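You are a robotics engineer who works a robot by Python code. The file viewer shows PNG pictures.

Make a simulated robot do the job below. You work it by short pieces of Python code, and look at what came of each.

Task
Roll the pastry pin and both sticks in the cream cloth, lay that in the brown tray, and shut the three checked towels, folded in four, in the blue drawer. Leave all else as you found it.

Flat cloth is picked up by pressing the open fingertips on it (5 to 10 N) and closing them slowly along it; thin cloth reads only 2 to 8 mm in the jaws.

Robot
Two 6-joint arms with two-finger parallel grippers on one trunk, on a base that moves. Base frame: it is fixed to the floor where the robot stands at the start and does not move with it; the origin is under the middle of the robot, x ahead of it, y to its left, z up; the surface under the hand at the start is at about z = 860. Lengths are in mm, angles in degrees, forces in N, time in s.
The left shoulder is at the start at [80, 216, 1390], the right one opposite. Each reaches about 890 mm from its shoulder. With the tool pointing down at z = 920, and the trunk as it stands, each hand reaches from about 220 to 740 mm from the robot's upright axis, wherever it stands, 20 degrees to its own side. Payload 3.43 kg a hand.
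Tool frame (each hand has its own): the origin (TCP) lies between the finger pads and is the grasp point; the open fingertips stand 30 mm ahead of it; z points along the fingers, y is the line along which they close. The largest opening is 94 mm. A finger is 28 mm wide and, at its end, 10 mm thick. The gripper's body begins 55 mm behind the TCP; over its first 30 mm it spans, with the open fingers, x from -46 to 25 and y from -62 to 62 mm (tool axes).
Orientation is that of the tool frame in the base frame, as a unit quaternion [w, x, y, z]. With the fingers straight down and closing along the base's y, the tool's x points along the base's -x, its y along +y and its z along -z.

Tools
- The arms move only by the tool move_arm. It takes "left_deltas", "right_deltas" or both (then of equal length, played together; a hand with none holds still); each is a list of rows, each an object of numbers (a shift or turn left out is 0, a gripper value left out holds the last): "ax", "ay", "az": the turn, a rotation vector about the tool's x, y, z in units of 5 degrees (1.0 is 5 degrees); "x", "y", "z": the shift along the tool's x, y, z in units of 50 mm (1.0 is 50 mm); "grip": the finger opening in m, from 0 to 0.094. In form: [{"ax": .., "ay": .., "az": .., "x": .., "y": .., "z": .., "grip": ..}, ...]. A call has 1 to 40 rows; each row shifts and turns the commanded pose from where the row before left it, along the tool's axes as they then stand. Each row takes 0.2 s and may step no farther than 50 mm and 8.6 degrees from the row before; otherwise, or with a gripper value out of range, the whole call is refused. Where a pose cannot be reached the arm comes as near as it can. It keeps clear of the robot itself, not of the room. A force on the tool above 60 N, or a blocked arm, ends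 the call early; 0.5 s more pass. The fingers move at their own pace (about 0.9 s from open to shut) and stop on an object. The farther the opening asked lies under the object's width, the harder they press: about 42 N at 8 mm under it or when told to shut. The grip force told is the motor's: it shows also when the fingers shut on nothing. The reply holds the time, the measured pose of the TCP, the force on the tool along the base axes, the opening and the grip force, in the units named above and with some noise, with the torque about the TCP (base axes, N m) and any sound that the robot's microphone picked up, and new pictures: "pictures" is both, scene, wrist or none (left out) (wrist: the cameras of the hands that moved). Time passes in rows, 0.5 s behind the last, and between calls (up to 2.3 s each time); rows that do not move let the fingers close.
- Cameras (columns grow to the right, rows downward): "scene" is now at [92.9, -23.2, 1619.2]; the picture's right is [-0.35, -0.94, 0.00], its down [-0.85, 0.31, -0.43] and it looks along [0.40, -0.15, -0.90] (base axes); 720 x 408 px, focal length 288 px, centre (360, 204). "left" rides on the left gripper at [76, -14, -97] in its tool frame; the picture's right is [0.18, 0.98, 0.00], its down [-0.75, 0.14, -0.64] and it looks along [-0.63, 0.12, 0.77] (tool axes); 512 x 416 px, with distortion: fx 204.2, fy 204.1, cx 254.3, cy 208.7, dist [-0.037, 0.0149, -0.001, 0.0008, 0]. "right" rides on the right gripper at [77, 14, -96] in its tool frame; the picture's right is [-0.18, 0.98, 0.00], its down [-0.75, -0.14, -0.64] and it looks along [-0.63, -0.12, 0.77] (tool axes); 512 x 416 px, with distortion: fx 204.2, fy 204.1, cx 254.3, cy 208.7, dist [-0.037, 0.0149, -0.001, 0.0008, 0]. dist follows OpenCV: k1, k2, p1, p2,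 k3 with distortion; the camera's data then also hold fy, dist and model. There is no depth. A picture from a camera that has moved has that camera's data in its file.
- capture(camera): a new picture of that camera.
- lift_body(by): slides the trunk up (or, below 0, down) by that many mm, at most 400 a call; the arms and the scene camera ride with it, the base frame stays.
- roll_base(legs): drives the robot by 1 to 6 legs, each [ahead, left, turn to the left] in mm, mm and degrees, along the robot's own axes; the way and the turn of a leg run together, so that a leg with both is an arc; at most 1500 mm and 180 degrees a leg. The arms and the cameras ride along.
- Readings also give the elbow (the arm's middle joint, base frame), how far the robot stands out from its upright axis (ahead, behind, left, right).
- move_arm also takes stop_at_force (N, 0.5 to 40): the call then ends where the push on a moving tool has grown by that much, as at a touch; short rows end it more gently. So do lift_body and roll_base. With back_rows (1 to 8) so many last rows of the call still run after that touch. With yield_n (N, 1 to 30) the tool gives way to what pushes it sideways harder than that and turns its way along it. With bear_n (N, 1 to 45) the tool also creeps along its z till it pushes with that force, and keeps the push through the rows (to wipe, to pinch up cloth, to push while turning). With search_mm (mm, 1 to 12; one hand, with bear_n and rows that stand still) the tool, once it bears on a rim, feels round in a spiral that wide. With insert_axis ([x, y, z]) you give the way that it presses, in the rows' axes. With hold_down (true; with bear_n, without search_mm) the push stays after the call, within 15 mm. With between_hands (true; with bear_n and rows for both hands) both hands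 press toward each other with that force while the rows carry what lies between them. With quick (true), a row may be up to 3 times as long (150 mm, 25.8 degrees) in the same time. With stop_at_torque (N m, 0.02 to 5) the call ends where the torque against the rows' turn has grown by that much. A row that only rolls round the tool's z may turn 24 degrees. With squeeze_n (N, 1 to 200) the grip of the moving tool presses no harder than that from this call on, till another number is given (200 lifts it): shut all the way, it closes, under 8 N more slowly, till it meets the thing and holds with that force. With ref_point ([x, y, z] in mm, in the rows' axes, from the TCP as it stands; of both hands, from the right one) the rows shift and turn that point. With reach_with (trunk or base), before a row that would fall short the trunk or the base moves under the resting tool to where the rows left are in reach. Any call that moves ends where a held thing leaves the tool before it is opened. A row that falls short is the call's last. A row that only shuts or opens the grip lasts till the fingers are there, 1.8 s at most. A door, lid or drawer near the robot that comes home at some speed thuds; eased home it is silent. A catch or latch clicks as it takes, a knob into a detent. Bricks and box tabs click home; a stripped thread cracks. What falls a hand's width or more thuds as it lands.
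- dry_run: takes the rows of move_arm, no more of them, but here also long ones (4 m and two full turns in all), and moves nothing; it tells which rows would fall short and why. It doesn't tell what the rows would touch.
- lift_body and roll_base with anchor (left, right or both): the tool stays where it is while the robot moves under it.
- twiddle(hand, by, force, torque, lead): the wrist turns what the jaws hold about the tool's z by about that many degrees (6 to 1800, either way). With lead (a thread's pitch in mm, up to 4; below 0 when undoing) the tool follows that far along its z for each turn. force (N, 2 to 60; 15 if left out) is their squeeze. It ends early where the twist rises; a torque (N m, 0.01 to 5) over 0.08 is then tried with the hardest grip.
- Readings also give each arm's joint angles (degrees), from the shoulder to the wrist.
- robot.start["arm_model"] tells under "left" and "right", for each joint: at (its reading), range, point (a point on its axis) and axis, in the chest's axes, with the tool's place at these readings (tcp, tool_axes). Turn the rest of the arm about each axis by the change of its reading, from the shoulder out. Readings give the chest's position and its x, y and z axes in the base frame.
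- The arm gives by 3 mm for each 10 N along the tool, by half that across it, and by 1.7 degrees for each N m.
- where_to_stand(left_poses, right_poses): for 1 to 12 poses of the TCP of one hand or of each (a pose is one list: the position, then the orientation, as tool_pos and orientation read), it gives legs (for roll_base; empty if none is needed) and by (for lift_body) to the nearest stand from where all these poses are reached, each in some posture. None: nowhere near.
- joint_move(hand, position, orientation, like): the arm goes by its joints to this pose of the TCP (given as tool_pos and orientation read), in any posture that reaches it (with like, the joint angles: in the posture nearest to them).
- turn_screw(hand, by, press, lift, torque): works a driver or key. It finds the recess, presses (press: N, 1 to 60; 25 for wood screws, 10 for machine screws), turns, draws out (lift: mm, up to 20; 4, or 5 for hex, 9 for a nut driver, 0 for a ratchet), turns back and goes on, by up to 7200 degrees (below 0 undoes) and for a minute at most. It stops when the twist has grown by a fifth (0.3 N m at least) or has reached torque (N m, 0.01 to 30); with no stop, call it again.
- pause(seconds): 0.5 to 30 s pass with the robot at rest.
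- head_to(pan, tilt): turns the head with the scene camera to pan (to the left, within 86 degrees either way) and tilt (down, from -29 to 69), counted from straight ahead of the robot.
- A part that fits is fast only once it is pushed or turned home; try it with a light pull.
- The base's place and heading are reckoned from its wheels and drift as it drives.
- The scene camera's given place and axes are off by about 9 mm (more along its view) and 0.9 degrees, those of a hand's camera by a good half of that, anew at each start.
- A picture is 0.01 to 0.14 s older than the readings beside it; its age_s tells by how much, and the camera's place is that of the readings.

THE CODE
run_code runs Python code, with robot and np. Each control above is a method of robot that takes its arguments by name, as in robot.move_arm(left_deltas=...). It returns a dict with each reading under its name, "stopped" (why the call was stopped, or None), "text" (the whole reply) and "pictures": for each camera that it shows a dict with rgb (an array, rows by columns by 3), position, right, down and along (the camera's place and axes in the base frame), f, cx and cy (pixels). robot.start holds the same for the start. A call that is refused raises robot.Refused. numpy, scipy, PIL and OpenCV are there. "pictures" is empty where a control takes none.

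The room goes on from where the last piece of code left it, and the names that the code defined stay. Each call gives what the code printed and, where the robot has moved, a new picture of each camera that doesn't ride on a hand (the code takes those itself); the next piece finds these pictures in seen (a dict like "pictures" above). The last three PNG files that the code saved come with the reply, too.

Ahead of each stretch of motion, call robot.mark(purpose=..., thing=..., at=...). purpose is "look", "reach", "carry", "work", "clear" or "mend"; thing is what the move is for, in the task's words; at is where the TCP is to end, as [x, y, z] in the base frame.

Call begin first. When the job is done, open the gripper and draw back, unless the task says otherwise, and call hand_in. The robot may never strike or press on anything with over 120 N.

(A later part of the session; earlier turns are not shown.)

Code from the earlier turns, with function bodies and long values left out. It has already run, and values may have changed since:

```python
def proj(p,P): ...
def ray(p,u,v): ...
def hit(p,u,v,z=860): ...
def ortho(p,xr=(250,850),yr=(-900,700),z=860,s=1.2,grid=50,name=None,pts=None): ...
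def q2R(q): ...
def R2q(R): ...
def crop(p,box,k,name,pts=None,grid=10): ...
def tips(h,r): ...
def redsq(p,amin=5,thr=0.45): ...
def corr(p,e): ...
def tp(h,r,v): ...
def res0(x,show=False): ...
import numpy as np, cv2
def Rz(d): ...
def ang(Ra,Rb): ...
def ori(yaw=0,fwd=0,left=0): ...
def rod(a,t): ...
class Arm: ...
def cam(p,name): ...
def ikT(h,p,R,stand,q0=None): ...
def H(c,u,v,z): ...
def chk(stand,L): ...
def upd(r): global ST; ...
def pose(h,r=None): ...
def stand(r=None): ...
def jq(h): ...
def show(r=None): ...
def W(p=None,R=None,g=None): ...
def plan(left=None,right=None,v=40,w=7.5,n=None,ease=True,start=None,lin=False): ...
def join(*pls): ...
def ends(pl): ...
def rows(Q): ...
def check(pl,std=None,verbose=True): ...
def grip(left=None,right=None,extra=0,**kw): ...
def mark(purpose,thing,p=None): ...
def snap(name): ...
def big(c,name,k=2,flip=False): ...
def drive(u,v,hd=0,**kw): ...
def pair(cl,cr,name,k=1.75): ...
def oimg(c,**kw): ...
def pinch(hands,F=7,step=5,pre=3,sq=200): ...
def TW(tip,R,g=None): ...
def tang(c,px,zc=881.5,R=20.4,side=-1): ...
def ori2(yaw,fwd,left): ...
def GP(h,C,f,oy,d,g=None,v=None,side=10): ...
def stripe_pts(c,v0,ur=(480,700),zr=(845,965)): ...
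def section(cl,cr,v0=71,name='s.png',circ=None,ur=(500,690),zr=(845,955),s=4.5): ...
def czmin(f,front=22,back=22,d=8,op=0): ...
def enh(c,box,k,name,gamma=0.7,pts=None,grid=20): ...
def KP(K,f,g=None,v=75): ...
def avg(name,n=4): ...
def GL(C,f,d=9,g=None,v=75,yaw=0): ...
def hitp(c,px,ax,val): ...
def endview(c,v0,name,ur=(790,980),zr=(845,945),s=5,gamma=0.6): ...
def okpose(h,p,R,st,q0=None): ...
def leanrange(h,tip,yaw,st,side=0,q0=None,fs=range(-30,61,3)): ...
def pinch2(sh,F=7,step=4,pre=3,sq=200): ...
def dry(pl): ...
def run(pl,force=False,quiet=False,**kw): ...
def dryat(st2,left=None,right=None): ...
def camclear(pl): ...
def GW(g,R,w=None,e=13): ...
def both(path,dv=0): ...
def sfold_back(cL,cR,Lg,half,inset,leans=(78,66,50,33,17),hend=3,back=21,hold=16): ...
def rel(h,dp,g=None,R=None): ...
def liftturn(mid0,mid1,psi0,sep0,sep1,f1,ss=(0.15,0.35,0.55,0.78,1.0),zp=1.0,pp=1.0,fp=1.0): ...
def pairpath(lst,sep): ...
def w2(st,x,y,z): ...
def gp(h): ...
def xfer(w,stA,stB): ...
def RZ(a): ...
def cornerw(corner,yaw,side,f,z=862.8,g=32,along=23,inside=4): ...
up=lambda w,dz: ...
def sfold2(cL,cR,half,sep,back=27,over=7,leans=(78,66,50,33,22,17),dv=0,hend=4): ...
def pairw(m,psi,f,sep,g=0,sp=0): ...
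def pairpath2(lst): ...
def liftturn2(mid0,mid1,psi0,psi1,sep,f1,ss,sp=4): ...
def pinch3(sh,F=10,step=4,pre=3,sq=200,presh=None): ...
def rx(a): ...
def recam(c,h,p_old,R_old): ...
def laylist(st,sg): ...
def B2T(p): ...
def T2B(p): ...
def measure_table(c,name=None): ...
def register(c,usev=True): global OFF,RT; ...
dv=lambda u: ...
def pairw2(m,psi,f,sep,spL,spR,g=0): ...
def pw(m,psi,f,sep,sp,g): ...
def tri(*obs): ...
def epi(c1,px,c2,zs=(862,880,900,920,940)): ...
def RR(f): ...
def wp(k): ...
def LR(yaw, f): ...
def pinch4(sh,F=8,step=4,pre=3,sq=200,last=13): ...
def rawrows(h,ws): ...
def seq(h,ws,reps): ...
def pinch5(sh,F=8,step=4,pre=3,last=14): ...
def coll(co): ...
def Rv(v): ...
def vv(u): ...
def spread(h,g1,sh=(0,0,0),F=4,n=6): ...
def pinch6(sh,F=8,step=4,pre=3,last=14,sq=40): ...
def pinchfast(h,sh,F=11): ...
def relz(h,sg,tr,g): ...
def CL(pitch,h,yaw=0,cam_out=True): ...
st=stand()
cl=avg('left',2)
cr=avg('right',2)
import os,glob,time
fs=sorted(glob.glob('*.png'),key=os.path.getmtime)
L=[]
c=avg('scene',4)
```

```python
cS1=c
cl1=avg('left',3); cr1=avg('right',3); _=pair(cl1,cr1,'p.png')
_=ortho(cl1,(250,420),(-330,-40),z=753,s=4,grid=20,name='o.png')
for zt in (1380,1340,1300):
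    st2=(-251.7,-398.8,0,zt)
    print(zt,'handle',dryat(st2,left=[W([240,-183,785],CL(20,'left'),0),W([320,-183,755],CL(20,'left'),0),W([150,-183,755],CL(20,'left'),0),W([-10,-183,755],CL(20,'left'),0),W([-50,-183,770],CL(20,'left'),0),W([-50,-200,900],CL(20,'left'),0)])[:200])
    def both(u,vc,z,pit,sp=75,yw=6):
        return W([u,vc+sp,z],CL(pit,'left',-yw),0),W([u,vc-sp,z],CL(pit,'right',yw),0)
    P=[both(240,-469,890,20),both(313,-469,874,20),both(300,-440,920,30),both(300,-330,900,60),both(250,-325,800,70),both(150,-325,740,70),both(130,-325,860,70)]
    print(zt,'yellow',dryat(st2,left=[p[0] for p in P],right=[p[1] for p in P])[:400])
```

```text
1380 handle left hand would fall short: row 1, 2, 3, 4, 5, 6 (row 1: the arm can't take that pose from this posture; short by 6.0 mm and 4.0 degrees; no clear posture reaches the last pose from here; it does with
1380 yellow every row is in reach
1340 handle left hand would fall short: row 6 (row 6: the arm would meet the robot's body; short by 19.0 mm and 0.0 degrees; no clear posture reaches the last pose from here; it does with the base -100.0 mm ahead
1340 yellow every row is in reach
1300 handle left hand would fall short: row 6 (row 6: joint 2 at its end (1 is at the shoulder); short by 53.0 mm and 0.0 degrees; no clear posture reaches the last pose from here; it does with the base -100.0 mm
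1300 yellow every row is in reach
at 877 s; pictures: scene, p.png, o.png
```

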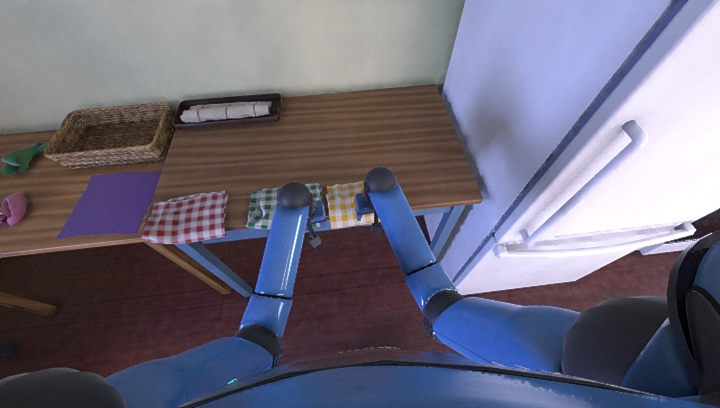

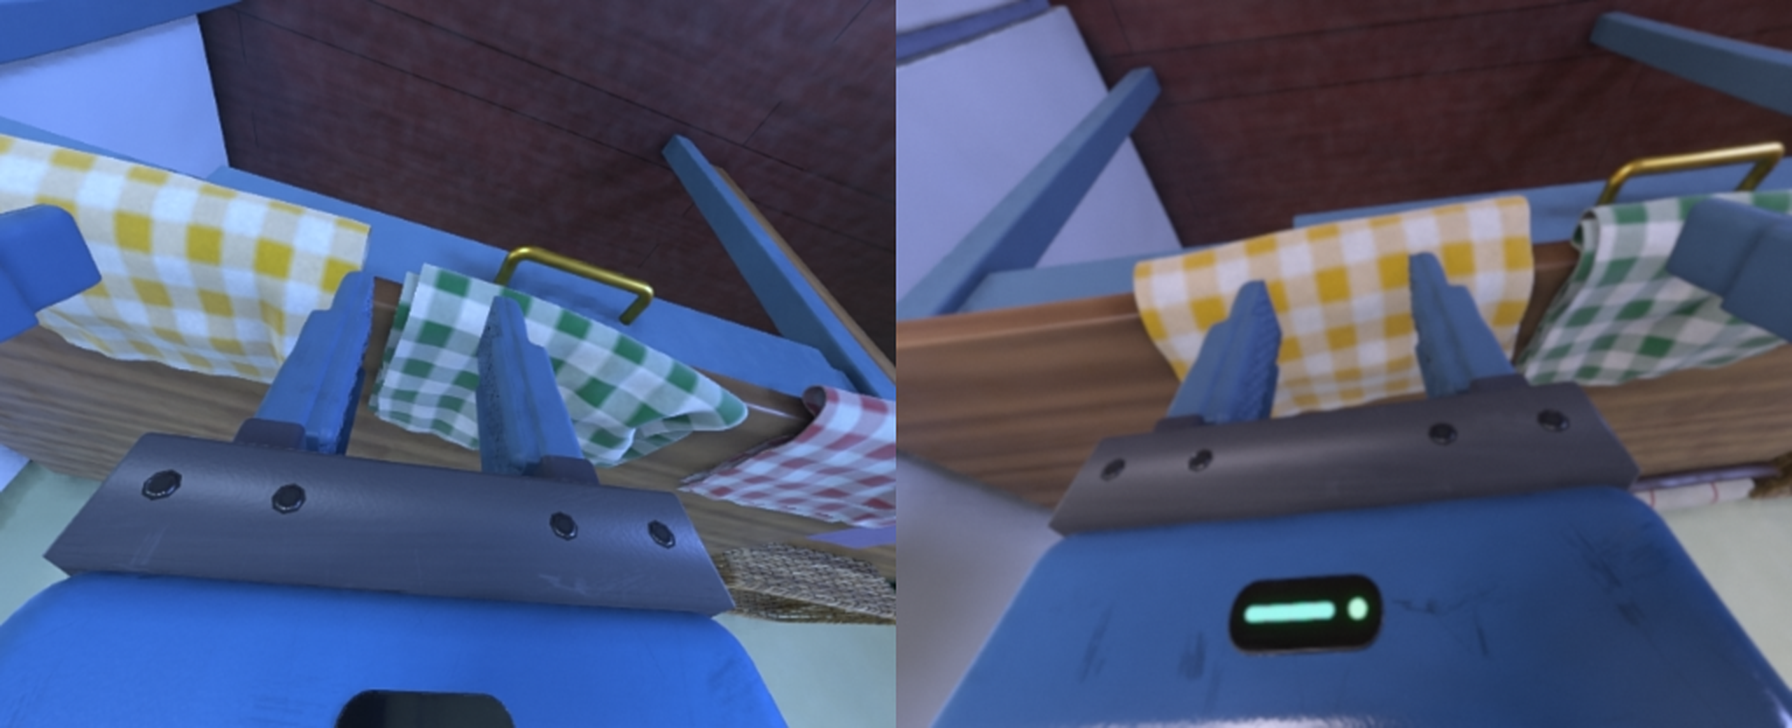

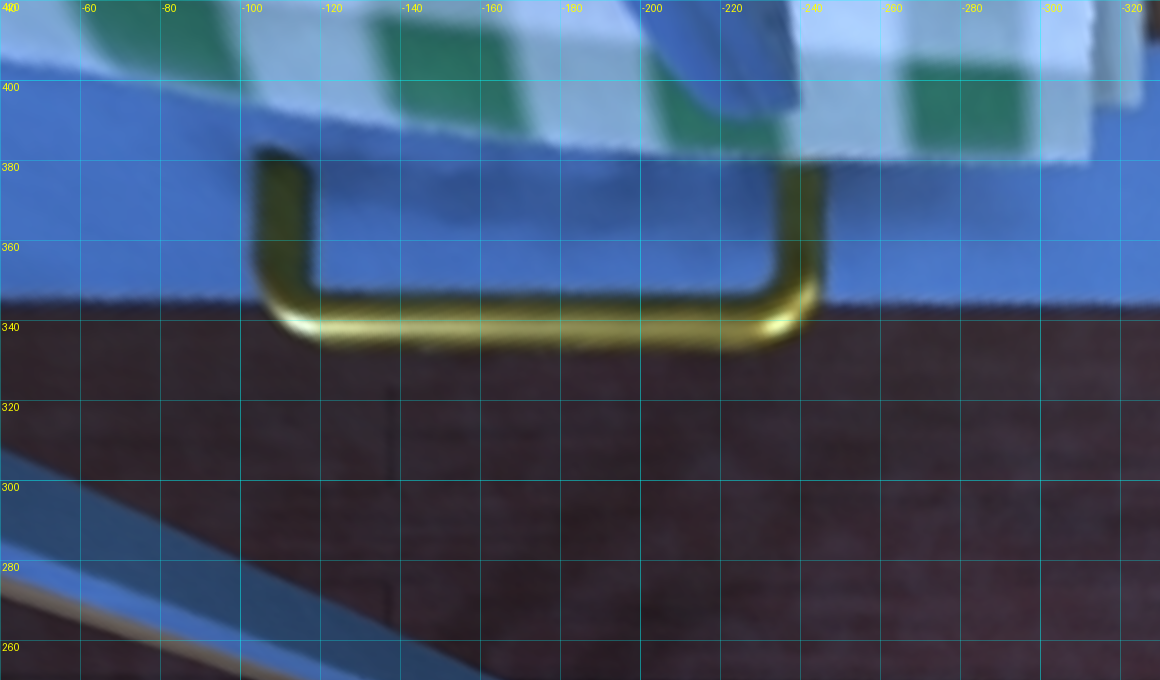

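```python
_=enh(cl1,(270,125,400,200),8,'el.png',0.8); _=enh(cr1,(390,65,512,130),8,'er.png',0.8)
k=1.75
print(tri((cl1,(519/k,252/k)),(cr1,((1622-896)/k,170/k))))
print(tri((cl1,(648/k,291/k)),(cr1,((1775-896)/k,149/k))))
print(cl1['position'],cr1['position'])
```

```text
(array([ 334.5, -240.5,  765.4]), [0.3, 0.3])
(array([ 333.5, -123. ,  765.9]), [0.1, 0.1])
[ 182.07339296 -314.4250604  1020.31774329] [ 196.27377248 -478.2041558  1031.91341281]
at 877 s; pictures: el.png, er.png
```

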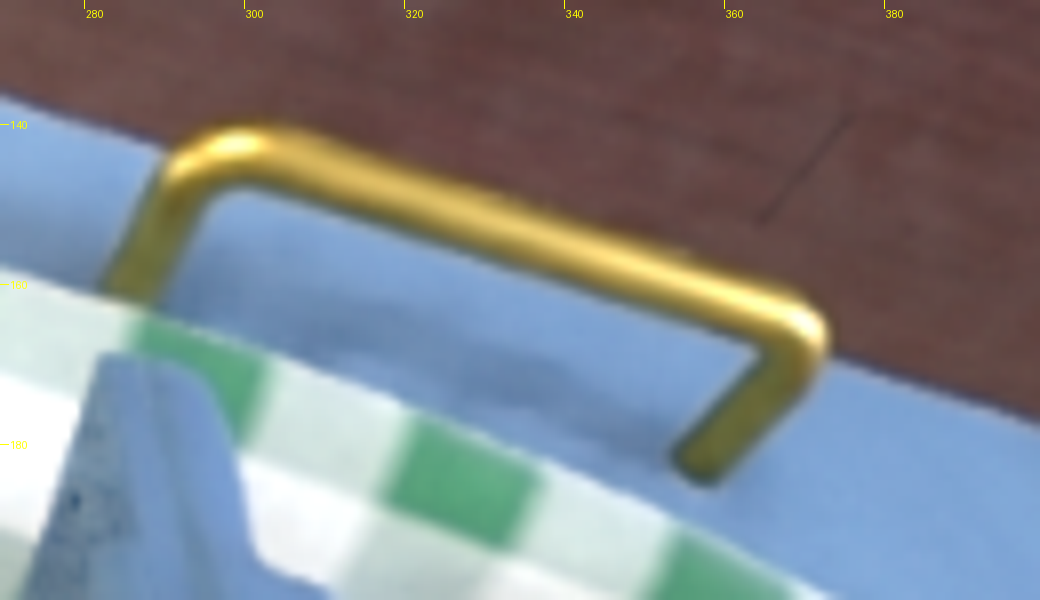

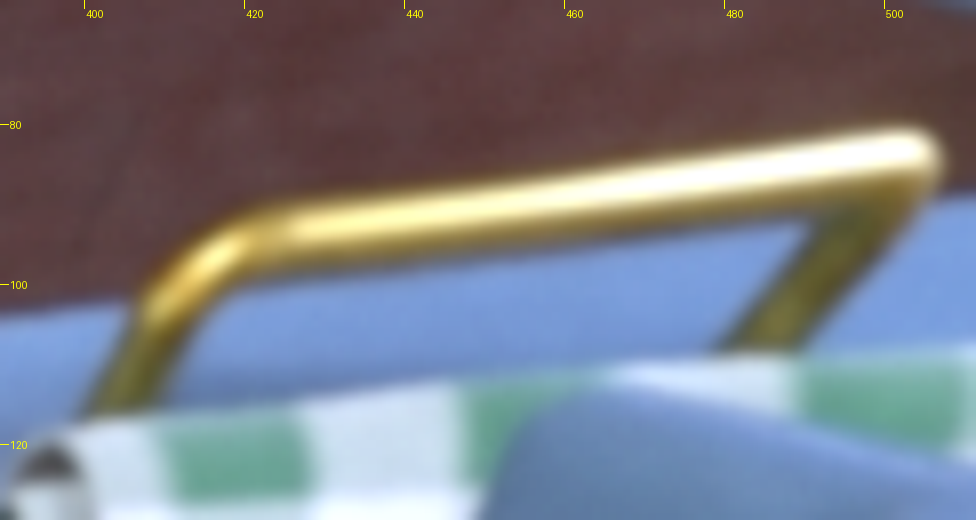

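```python
mark('reach','blue drawer',[245,-182,790])
pl=plan(left=[W([240,-182,795+110],CL(20,'left'),50)],right=[W([225,-548,905+110],CL(20,'right',6),60)],v=40,w=8.3)
print(len(pl['left']))
run(pl,quiet=True)
upd(robot.lift_body(by=-110)); show()
cl2=avg('left',3); c=avg('scene',4); big(c,'s.png',2); big(cl2,'l.png',2)
```

```text
16
left p [ 241.6 -183.   795.2] z [ 0.94  0.   -0.35] y [0.35 0.   0.94] w 50.2 gf 0.0 F [ 0.4  0.6 -3.2] q [  0 -18  93   2  -5 -92]
right p [ 225.8 -548.5  905.2] z [ 0.93  0.1  -0.34] y [-0.34 -0.04 -0.94] w 59.3 gf 0.0 F [ 0.3 -0.9 -6.1] q [-13 -23 117 -16 -25 -73]
stand [-249.9 -399.7   -0.2 1340.2] t 882.8 stopped None []
at 883 s; pictures: scene, s.png, l.png
```

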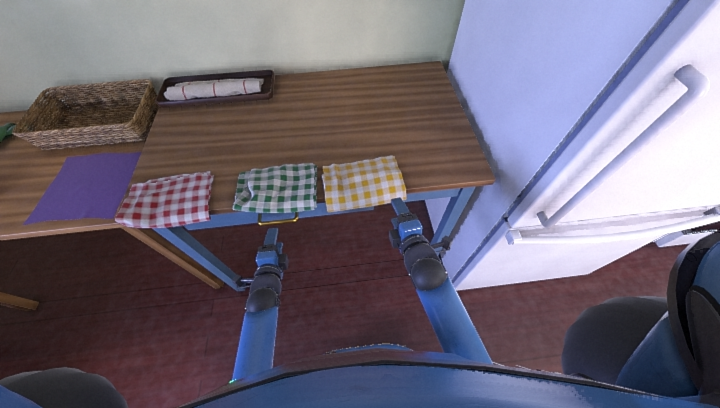

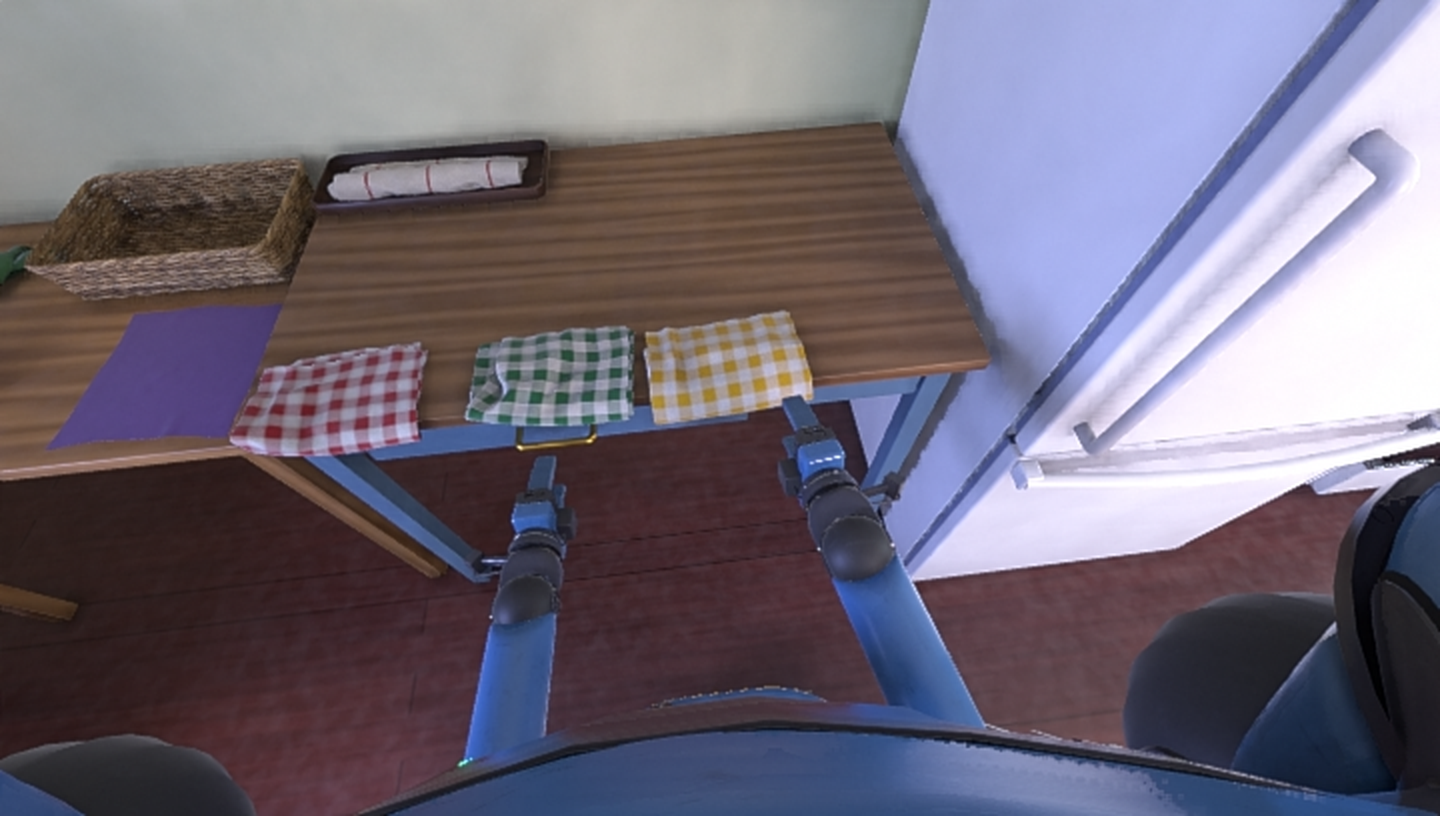

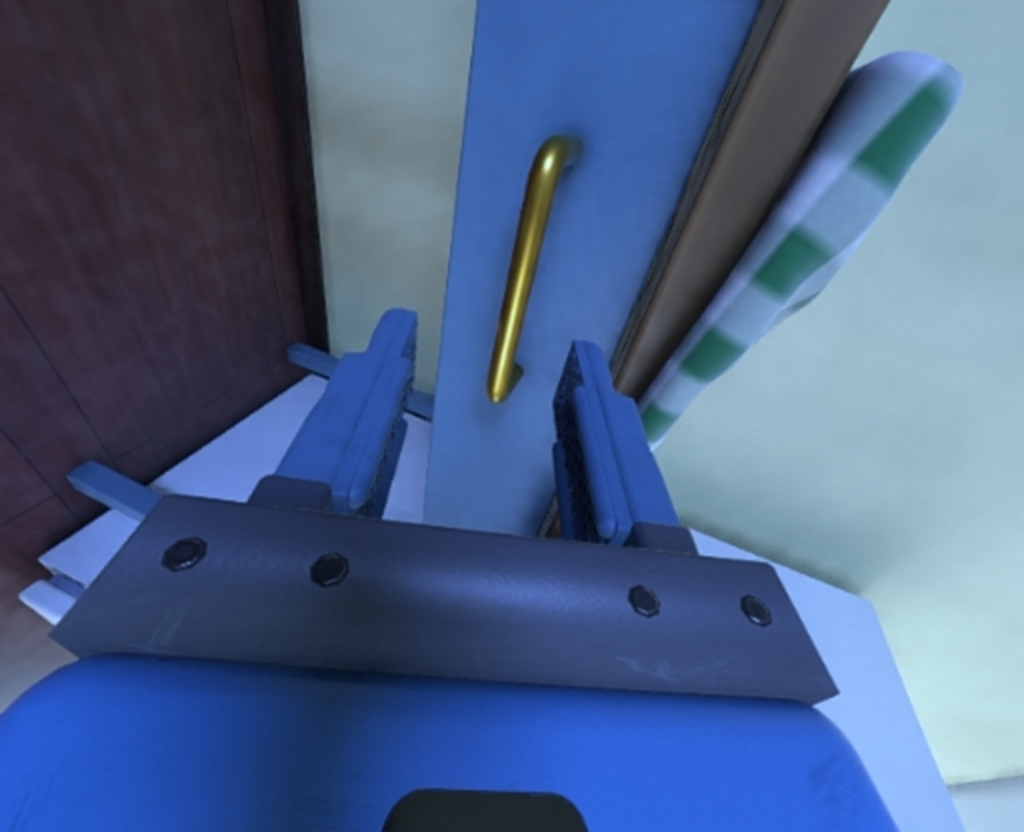

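```python
cS2=c
k=1.75
print('right corner',tri((cl1,(297,144.5)),(cr1,(419,96)),(cl2,(499/2,392/2))))
print('left corner',tri((cl1,(369,166)),(cr1,(502,85)),(cl2,(552/2,152/2))))
print('left post base',tri((cl1,(357,182)),(cl2,(570/2,151/2))))
# bar as a line along v: intersect the planes of the two views in the u-z plane
def uz(c,px):
    d=ray(c,*px); return c['position'][[0,2]],d[[0,2]]
def cross(a,b):
    t=np.linalg.solve(np.stack([a[1],-b[1]],1),b[0]-a[0]); return (a[0]+t[0]*a[1]).round(1)
print('bar',cross(uz(cl1,(335,154)),uz(cl2,(523/2,270/2))),cross(uz(cr1,(460,90.5)),uz(cl2,(523/2,270/2))))
print('bottom edge',cross(uz(cl1,(390,174)),uz(cl2,(450/2,265/2))))
print('front top on u=370',hitp(cl2,(668/2,230/2),0,370),'table underside edge on 345',hitp(cl2,(690/2,225/2),0,345),'table top edge',hitp(cl2,(820/2,120/2),0,345))
k_,u0_,hv=measure_table(c)
```

```text
right corner (array([ 330.1, -241.9,  774.2]), [0.2, 1.5, 1.6])
left corner (array([ 331. , -128.6,  772.3]), [1.1, 2.2, 3.3])
left post base (array([ 360.8, -127.8,  775.2]), [0.4, 0.4])
bar [326.4 775. ] [328.1 774.6]
bottom edge [360.7 725.1]
front top on u=370 [ 370. -148.  828.] table underside edge on 345 [ 345. -139.  834.] table top edge [345. -99. 859.]
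edge n 72 v range -846.5 -10.5 u at v=-183: 344.6 slope deg 0.39 handle (np.float64(-122.0), np.float64(-243.0)) 336.0
at 883 s; pictures: none, as the robot has not moved
```

```python
RH=CL(20,'left')
mark('reach','blue drawer',[318,-184,778.5])
run(plan(left=[W([318,-184,778.5],RH,38)],v=25),quiet=True)
r=grip(left=0); show()
cl3=avg('left',2); big(cl3,'l.png',2)
```

```text
left p [ 317.6 -183.3  778.5] z [ 0.94  0.   -0.34] y [ 0.34 -0.    0.94] w 11.8 gf 42.2 F [ 1.3  0.5 -1.5] q [  0  -6  79   0  -3 -90]
right p [ 225.9 -548.5  904.5] z [ 0.93  0.1  -0.34] y [-0.34 -0.04 -0.94] w 59.3 gf 0.2 F [ 0.4 -1.  -6.1] q [-13 -23 117 -16 -25 -73]
stand [-249.6 -399.7   -0.2 1340.2] t 885.2 stopped None ["left joints allow a turn about the tool's z of: [100.0, -280.0]"]
left p [ 317.6 -183.3  778.5] z [ 0.94  0.   -0.34] y [ 0.34 -0.    0.94] w 11.8 gf 42.2 F [ 1.3  0.5 -1.5] q [  0  -6  79   0  -3 -90]
right p [ 225.9 -548.5  904.5] z [ 0.93  0.1  -0.34] y [-0.34 -0.04 -0.94] w 59.3 gf 0.2 F [ 0.4 -1.  -6.1] q [-13 -23 117 -16 -25 -73]
stand [-249.6 -399.7   -0.2 1340.2] t 885.2 stopped None ["left joints allow a turn about the tool's z of: [100.0, -280.0]"]
at 885 s; pictures: scene, l.png
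```

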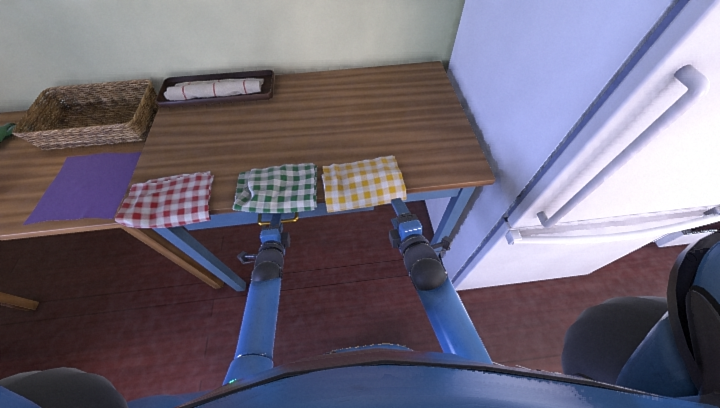

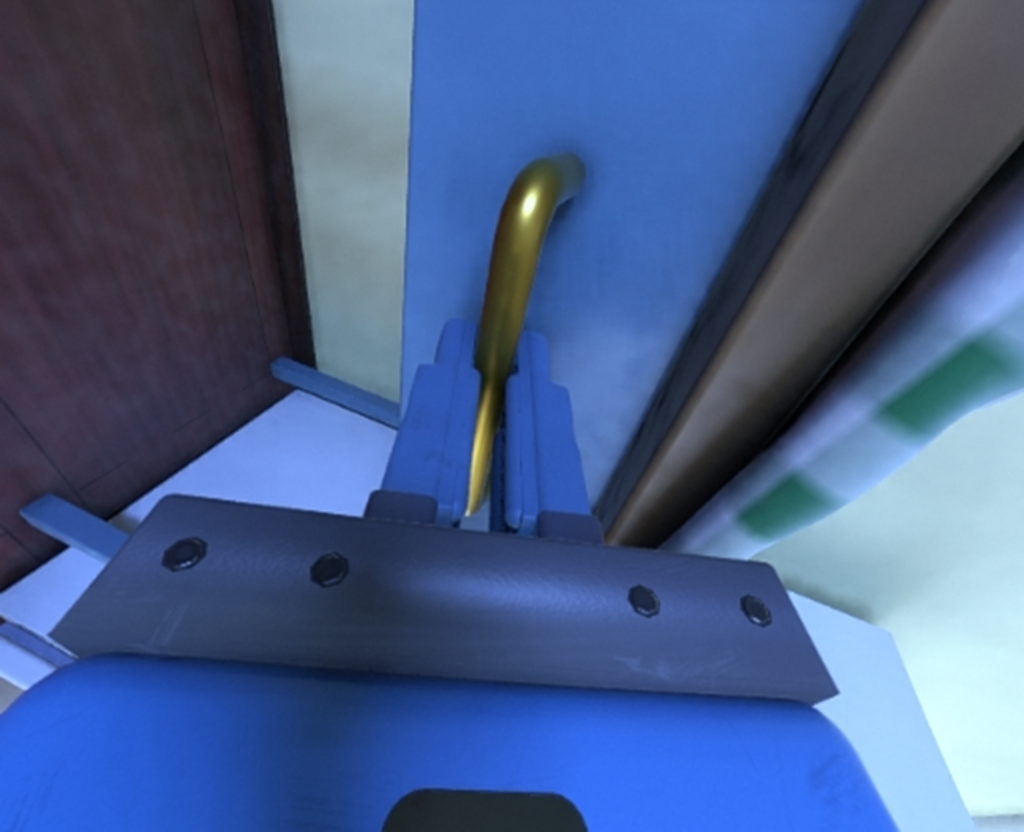

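```python
p0=pose('left')[0].copy(); HP0=p0.copy()
mark('work','blue drawer',p0+[-220,1.5,0])
Q=seq('left',[W(p0+[-12,0,0],RH,0),W(p0+[-32,0.2,0],RH,0),W(p0+[-212,1.4,0],RH,0),W(p0+[-220,1.5,0],RH,0)],[3,2,10,1])
r=run({'left':Q},yield_n=10); print(ST['text'][:300])
c=avg('scene',4); big(c,'s.png',2)
```

```text
check left rows 16 err 1.1@10 min [   0.  -37.   79.  -16.   -3. -114.] max [  2.  -6.  99.  24.   8. -74.] dq 32 elbow zmin 976 lowest 739.0
left p [ 217.2 -183.2  778.5] z [ 0.94  0.   -0.34] y [ 0.34 -0.    0.94] w 11.8 gf 42.0 F [15.   3.2 -3.2] q [  0 -21  92  -1  -1 -89]
right p [ 227.2 -548.1  903.7] z [ 0.93  0.1  -0.34] y [-0.34 -0.04 -0.94] w 59.3 gf 0.0 F [-0.  -1.1 -5.8] q [-13 -23 117 -16 -24 -73]
stand [-247.6 -399.3   -0.2 1340.3] t 887.7 stopped None ["left hand out of reach, approached as far as the arm can: row 10 (row 10: the arm can't take that pose from this posture; short by 15.0 mm and 0.0 degrees)", "left joints allow a turn about the tool's z of: [240.0, -360.0]"]
clock: 887.7
left_tool_pos: [255.2, -147.1, 778.5]
left_orientation: [0.38, 0.543, 0.613, 0.43]
left_ft_force: [14.5, 5.0, -3.2]
left_moment: [-0.33, -0.12, -0.19]
left_width: 11.8
left_gripper_force: 42.0
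left_joint angles: [0.4, -21.0, 0.0, 91.8, -1.3, -0.7, -88.7]
left_elbow: [-223.0, -206.0, 989
at 888 s; pictures: scene, s.png
```

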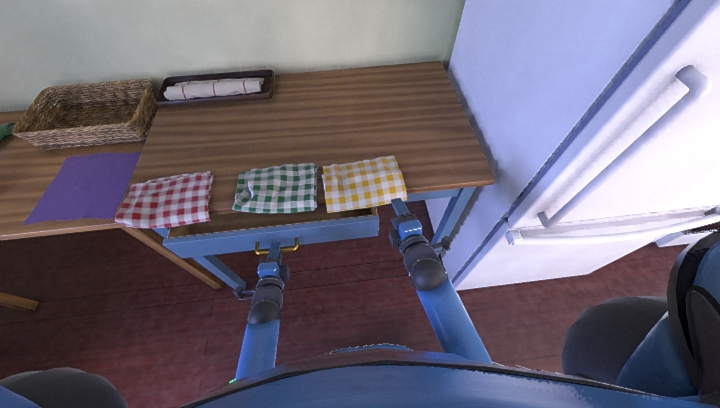

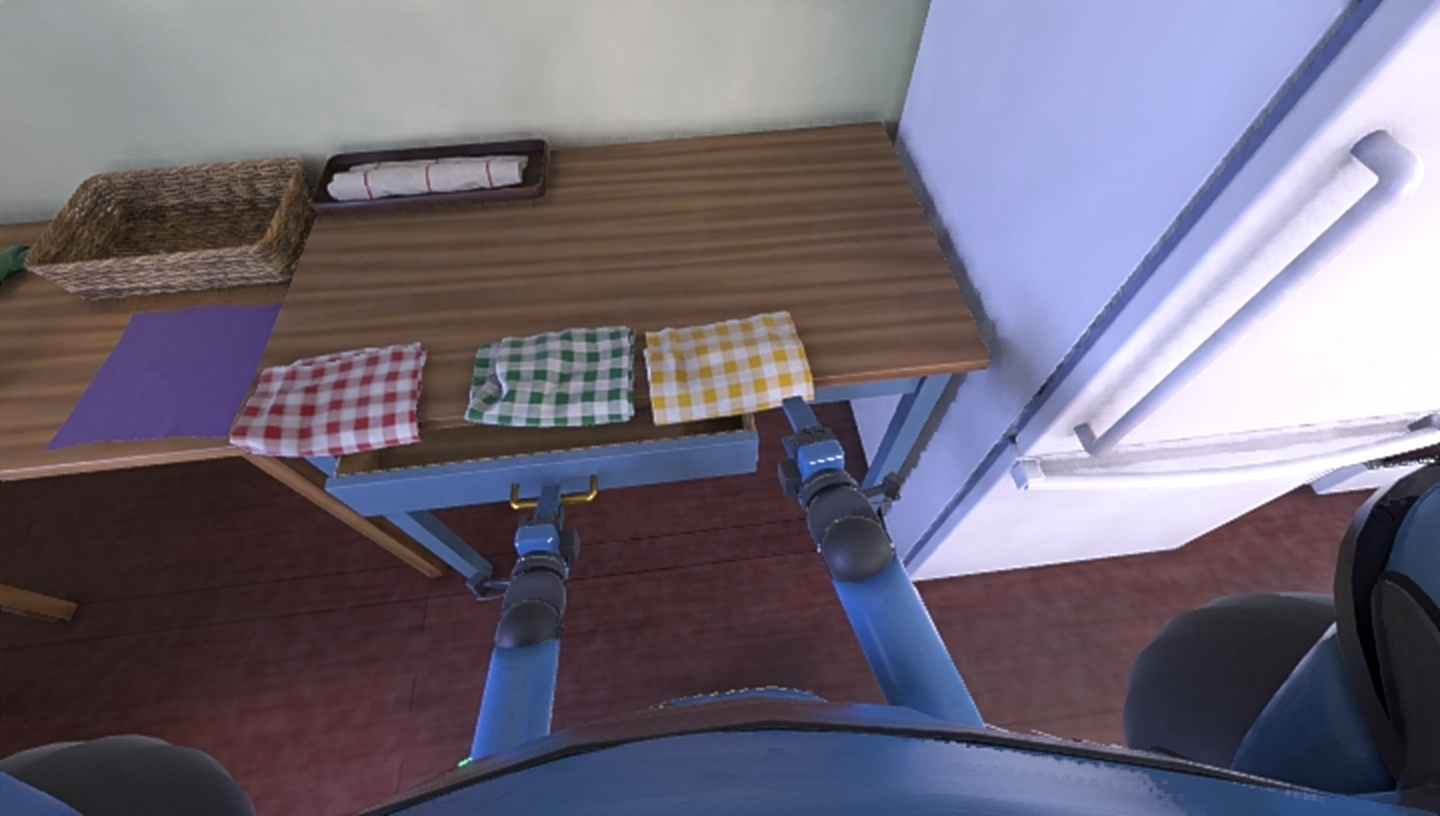

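```python
p1,R1=pose('left')[:2]; bar=p1+10.5*R1[:,2]; print(bar)
def HB(du,pit,g=0):
    R=CL(pit,'left'); return W(bar+[du,-du*0.005,0]-10.5*R[:,2],R,g)
Q=seq('left',[HB(-10,24),HB(-55,30),HB(-120,33)],[2,3,4])
mark('work','blue drawer',Q[-1][0])
r=run({'left':Q}); 
c=avg('scene',4); big(c,'s.png',2)
```

```text
[ 227.04124391 -183.19771853  774.9158671 ]
 check left rows 9 err 0.2@1 min [  0. -38.  92.  -1. -14. -93.] max [  1. -21. 109.   3.  -1. -89.] dq 3 elbow zmin 989 lowest 738.9
left p [  98.3 -183.1  781.2] z [ 0.85 -0.   -0.53] y [0.53 0.   0.85] w 11.8 gf 41.8 F [13.9  4.1  1. ] q [  1 -38 108   5 -12 -95]
right p [ 226.6 -548.4  904. ] z [ 0.93  0.1  -0.34] y [-0.34 -0.04 -0.94] w 59.3 gf 0.0 F [ 0.2 -0.8 -6.1] q [-13 -23 117 -16 -24 -73]
stand [-248.5 -399.5   -0.2 1340.3] t 890.1 stopped None ["left joints allow a turn about the tool's z of: [80.0, -270.0]"]
at 890 s; pictures: scene, s.png
```

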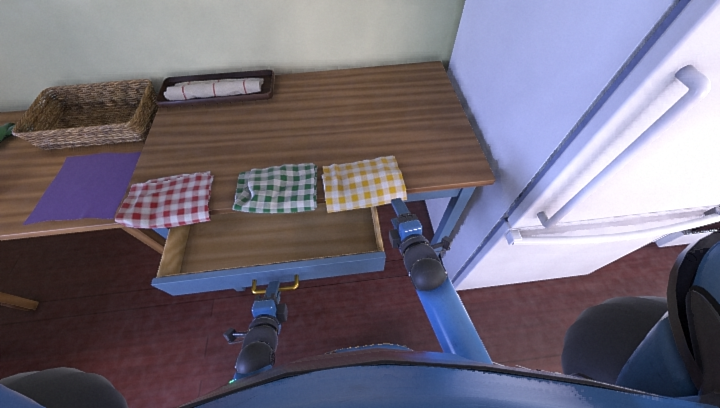

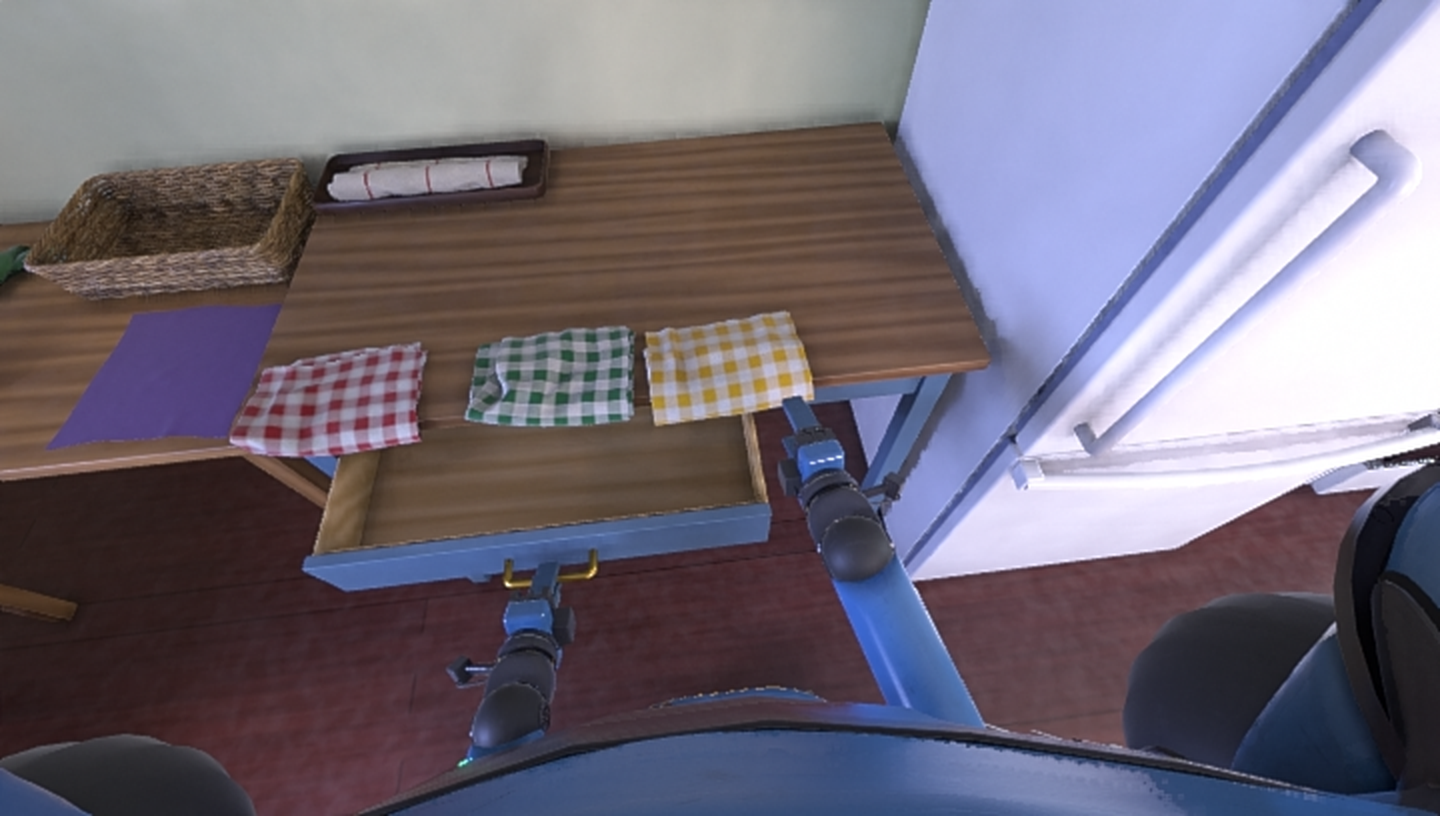

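```python
cS3=c
_=enh(c,(140,205,260,305),9,'el.png',0.8,grid=10); _=enh(c,(310,190,410,285),9,'er.png',0.8,grid=10)
cr3=avg('right',3); big(cr3,'r.png',2)
for du in (-200,-215,-230):
    w=HB(du,33,0); R=w[1]
    print(du,dryat(stand(),left=[w,W(w[0]-30*R[:,2],R,0),W(w[0]-30*R[:,2]+[0,0,50],CL(40,'left'),0),W(w[0]+[10,0,130],CL(40,'left'),0),W([150,-330,930],CL(25,'left',-6),0)])[:250])
```

```text
-200 left hand would fall short: row 1, 2, 3, 4 (row 1: the arm would meet the robot's body; short by 5.0 mm and 0.0 degrees; another posture of the arm reaches the last pose; with reach_with the robot looks for a place from which the rows are in reach)
-215 left hand would fall short: row 1, 2, 3, 4 (row 1: the arm would meet the robot's body; short by 21.0 mm and 0.0 degrees; another posture of the arm reaches the last pose; with reach_with the robot looks for a place from which the rows are in reach)
-230 left hand would fall short: row 1, 2, 3, 4, 5 (row 1: the arm would meet the robot's body; short by 35.0 mm and 0.0 degrees; another posture of the arm reaches the last pose; with reach_with the robot looks for a place from which the rows are in reac
at 890 s; pictures: scene, el.png, er.png, r.png
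```

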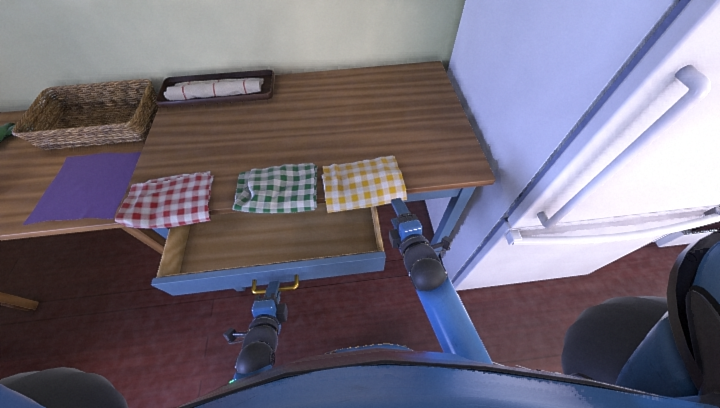

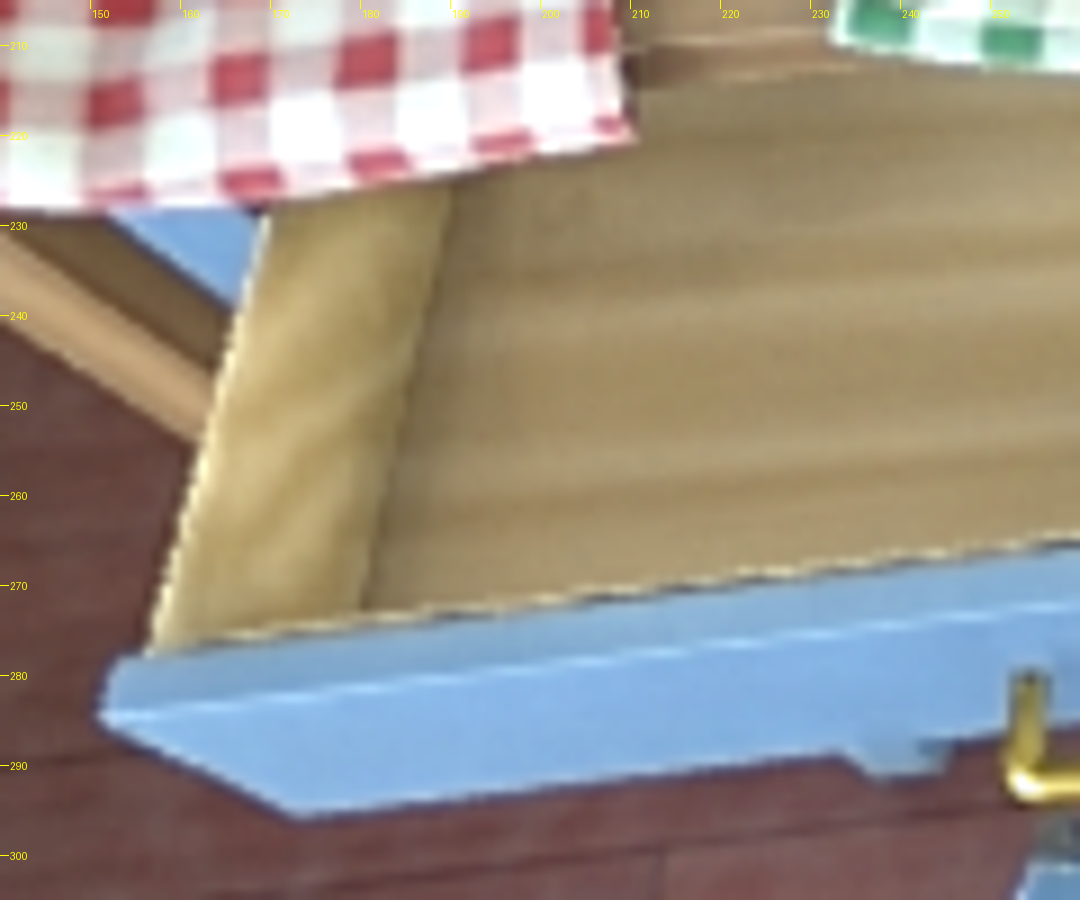

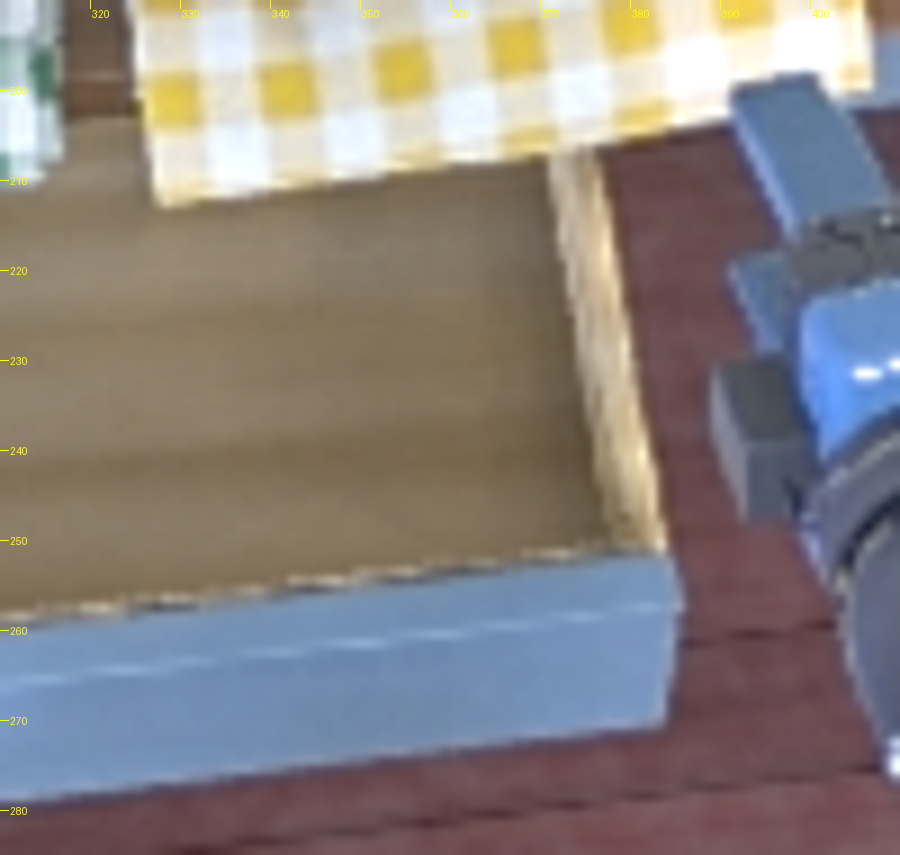

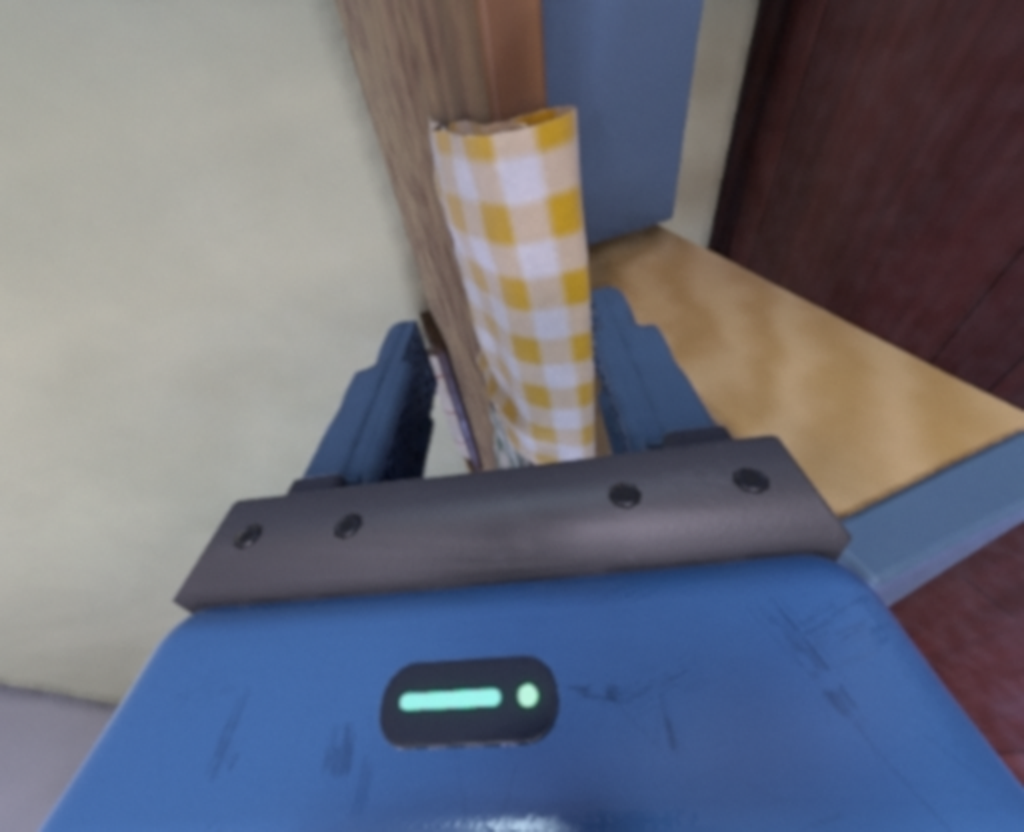

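```python
print('front top L outer',hit(c,150.7,284.5,828).round(0),'L inner',hit(c,153,278.3,828).round(0),'R outer',hit(c,385.7,257.3,828).round(0),'R inner',hit(c,384.5,251,828).round(0))
print('front bottom L',hit(c,173,296,725).round(0),' R',hit(c,383.7,270.3,725).round(0))
for z in (828,820):
    print(z,'left wall top',hit(c,169.5,230,z).round(0),hit(c,157.5,276,z).round(0),'right wall top',hit(c,376,207,z).round(0),hit(c,383,250,z).round(0))
vl=hit(c,157.5,276,828)[1]; vr=hit(c,383,250,828)[1]
print('floor L',hitp(c,(190,227),1,vl),hitp(c,(180.3,272),1,vl),'floor R',hitp(c,(370.7,207),1,vr),hitp(c,(377.5,250),1,vr))
for pit in (33,42,50):
  for du in (-180,-195,-210):
    w=HB(du,pit,0); R=w[1]
    print(pit,du,dryat(stand(),left=[HB((du-120)/2,(33+pit)/2),w,W(w[0]-30*R[:,2],R,0),W(w[0]-30*R[:,2]+[0,0,50],CL(pit,'left'),0),W(w[0]+[30,0,130],CL(pit,'left'),0),W([150,-200,930],CL(25,'left',-6),0)])[:150])
```

```text
front top L outer [150. 129. 828.] L inner [166. 128. 828.] R outer [ 145. -501.  828.] R inner [ 164. -501.  828.]
front bottom L [146. 128. 725.]  R [ 144. -501.  725.]
828 left wall top [311. 117. 828.] [171. 117. 828.] right wall top [ 310. -499.  828.] [ 167. -497.  828.]
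820 left wall top [316. 123. 820.] [175. 123. 820.] right wall top [ 315. -500.  820.] [ 171. -498.  820.]
floor L [372. 117. 732.] [216. 117. 732.] floor R [ 393. -497.  695.] [ 231. -497.  680.]
33 -180 left hand would fall short: row 3, 4 (row 3: the arm would meet the robot's body; short by 10.0 mm and 0.0 degrees; another posture of the arm reaches
33 -195 left hand would fall short: row 3, 4, 5 (row 3: the arm would meet the robot's body; short by 30.0 mm and 0.0 degrees; another posture of the arm reac
33 -210 left hand would fall short: row 2, 3, 4, 5 (row 2: the arm would meet the robot's body; short by 18.0 mm and 0.0 degrees; another posture of the arm r
42 -180 every row is in reach
42 -195 left hand would fall short: row 4 (row 4: the arm would meet the robot's body; short by 50.0 mm and 0.0 degrees; another posture of the arm reaches th
42 -210 left hand would fall short: row 3, 4 (row 3: the arm would meet the robot's body; short by 23.0 mm and 0.0 degrees; another posture of the arm reaches
50 -180 every row is in reach
50 -195 every row is in reach
50 -210 every row is in reach
at 890 s; pictures: scene
```

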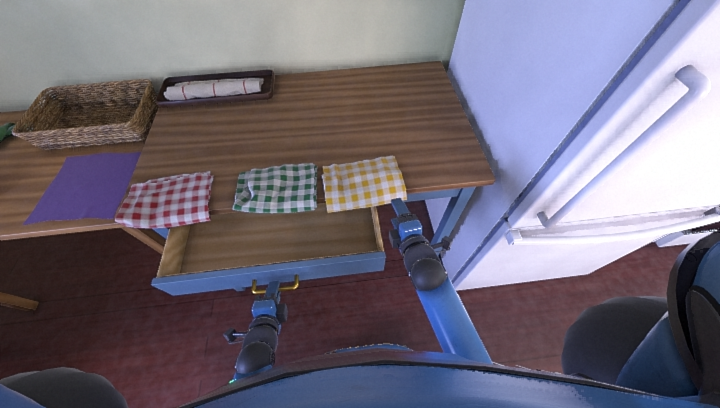

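```python
Q=seq('left',[HB(-165,44),HB(-203,50)],[6,5])
mark('work','blue drawer',Q[-1][0])
r=run({'left':Q},stop_at_force=16)
c=avg('scene',4); big(c,'s.png',2)
cl4=avg('left',2); big(cl4,'l.png',2)
```

```text
check left rows 11 err 0.2@2 min [  1. -47. 108.   2. -33. -95.] max [  3. -38. 120.   5. -12. -93.] dq 3 elbow zmin 1032 lowest 753.6
left p [  25.6 -182.9  785.1] z [ 0.67 -0.   -0.74] y [0.74 0.01 0.67] w 11.8 gf 42.1 F [-3.2 -1.4 -0.4] q [  2 -46 120   3 -32 -94]
right p [ 225.5 -548.5  904.5] z [ 0.93  0.1  -0.34] y [-0.34 -0.04 -0.94] w 59.3 gf 0.0 F [ 0.2  0.1 -5.9] q [-13 -23 117 -16 -24 -73]
stand [-250.5 -399.8   -0.2 1340.2] t 893.8 stopped stopped in row 11 (left hand): the force on the tool changed by as much as was asked; the commanded pose now lies on the row's line, as far along as the tool got ["left joints allow a turn about the tool's z of: [80.0, -270.0]", "stopped in row 11 (left hand): the force on the tool changed by as much as was asked; the commanded pose now lies on the row's line, as far along as the tool got"]
at 894 s; pictures: scene, s.png, l.png
```

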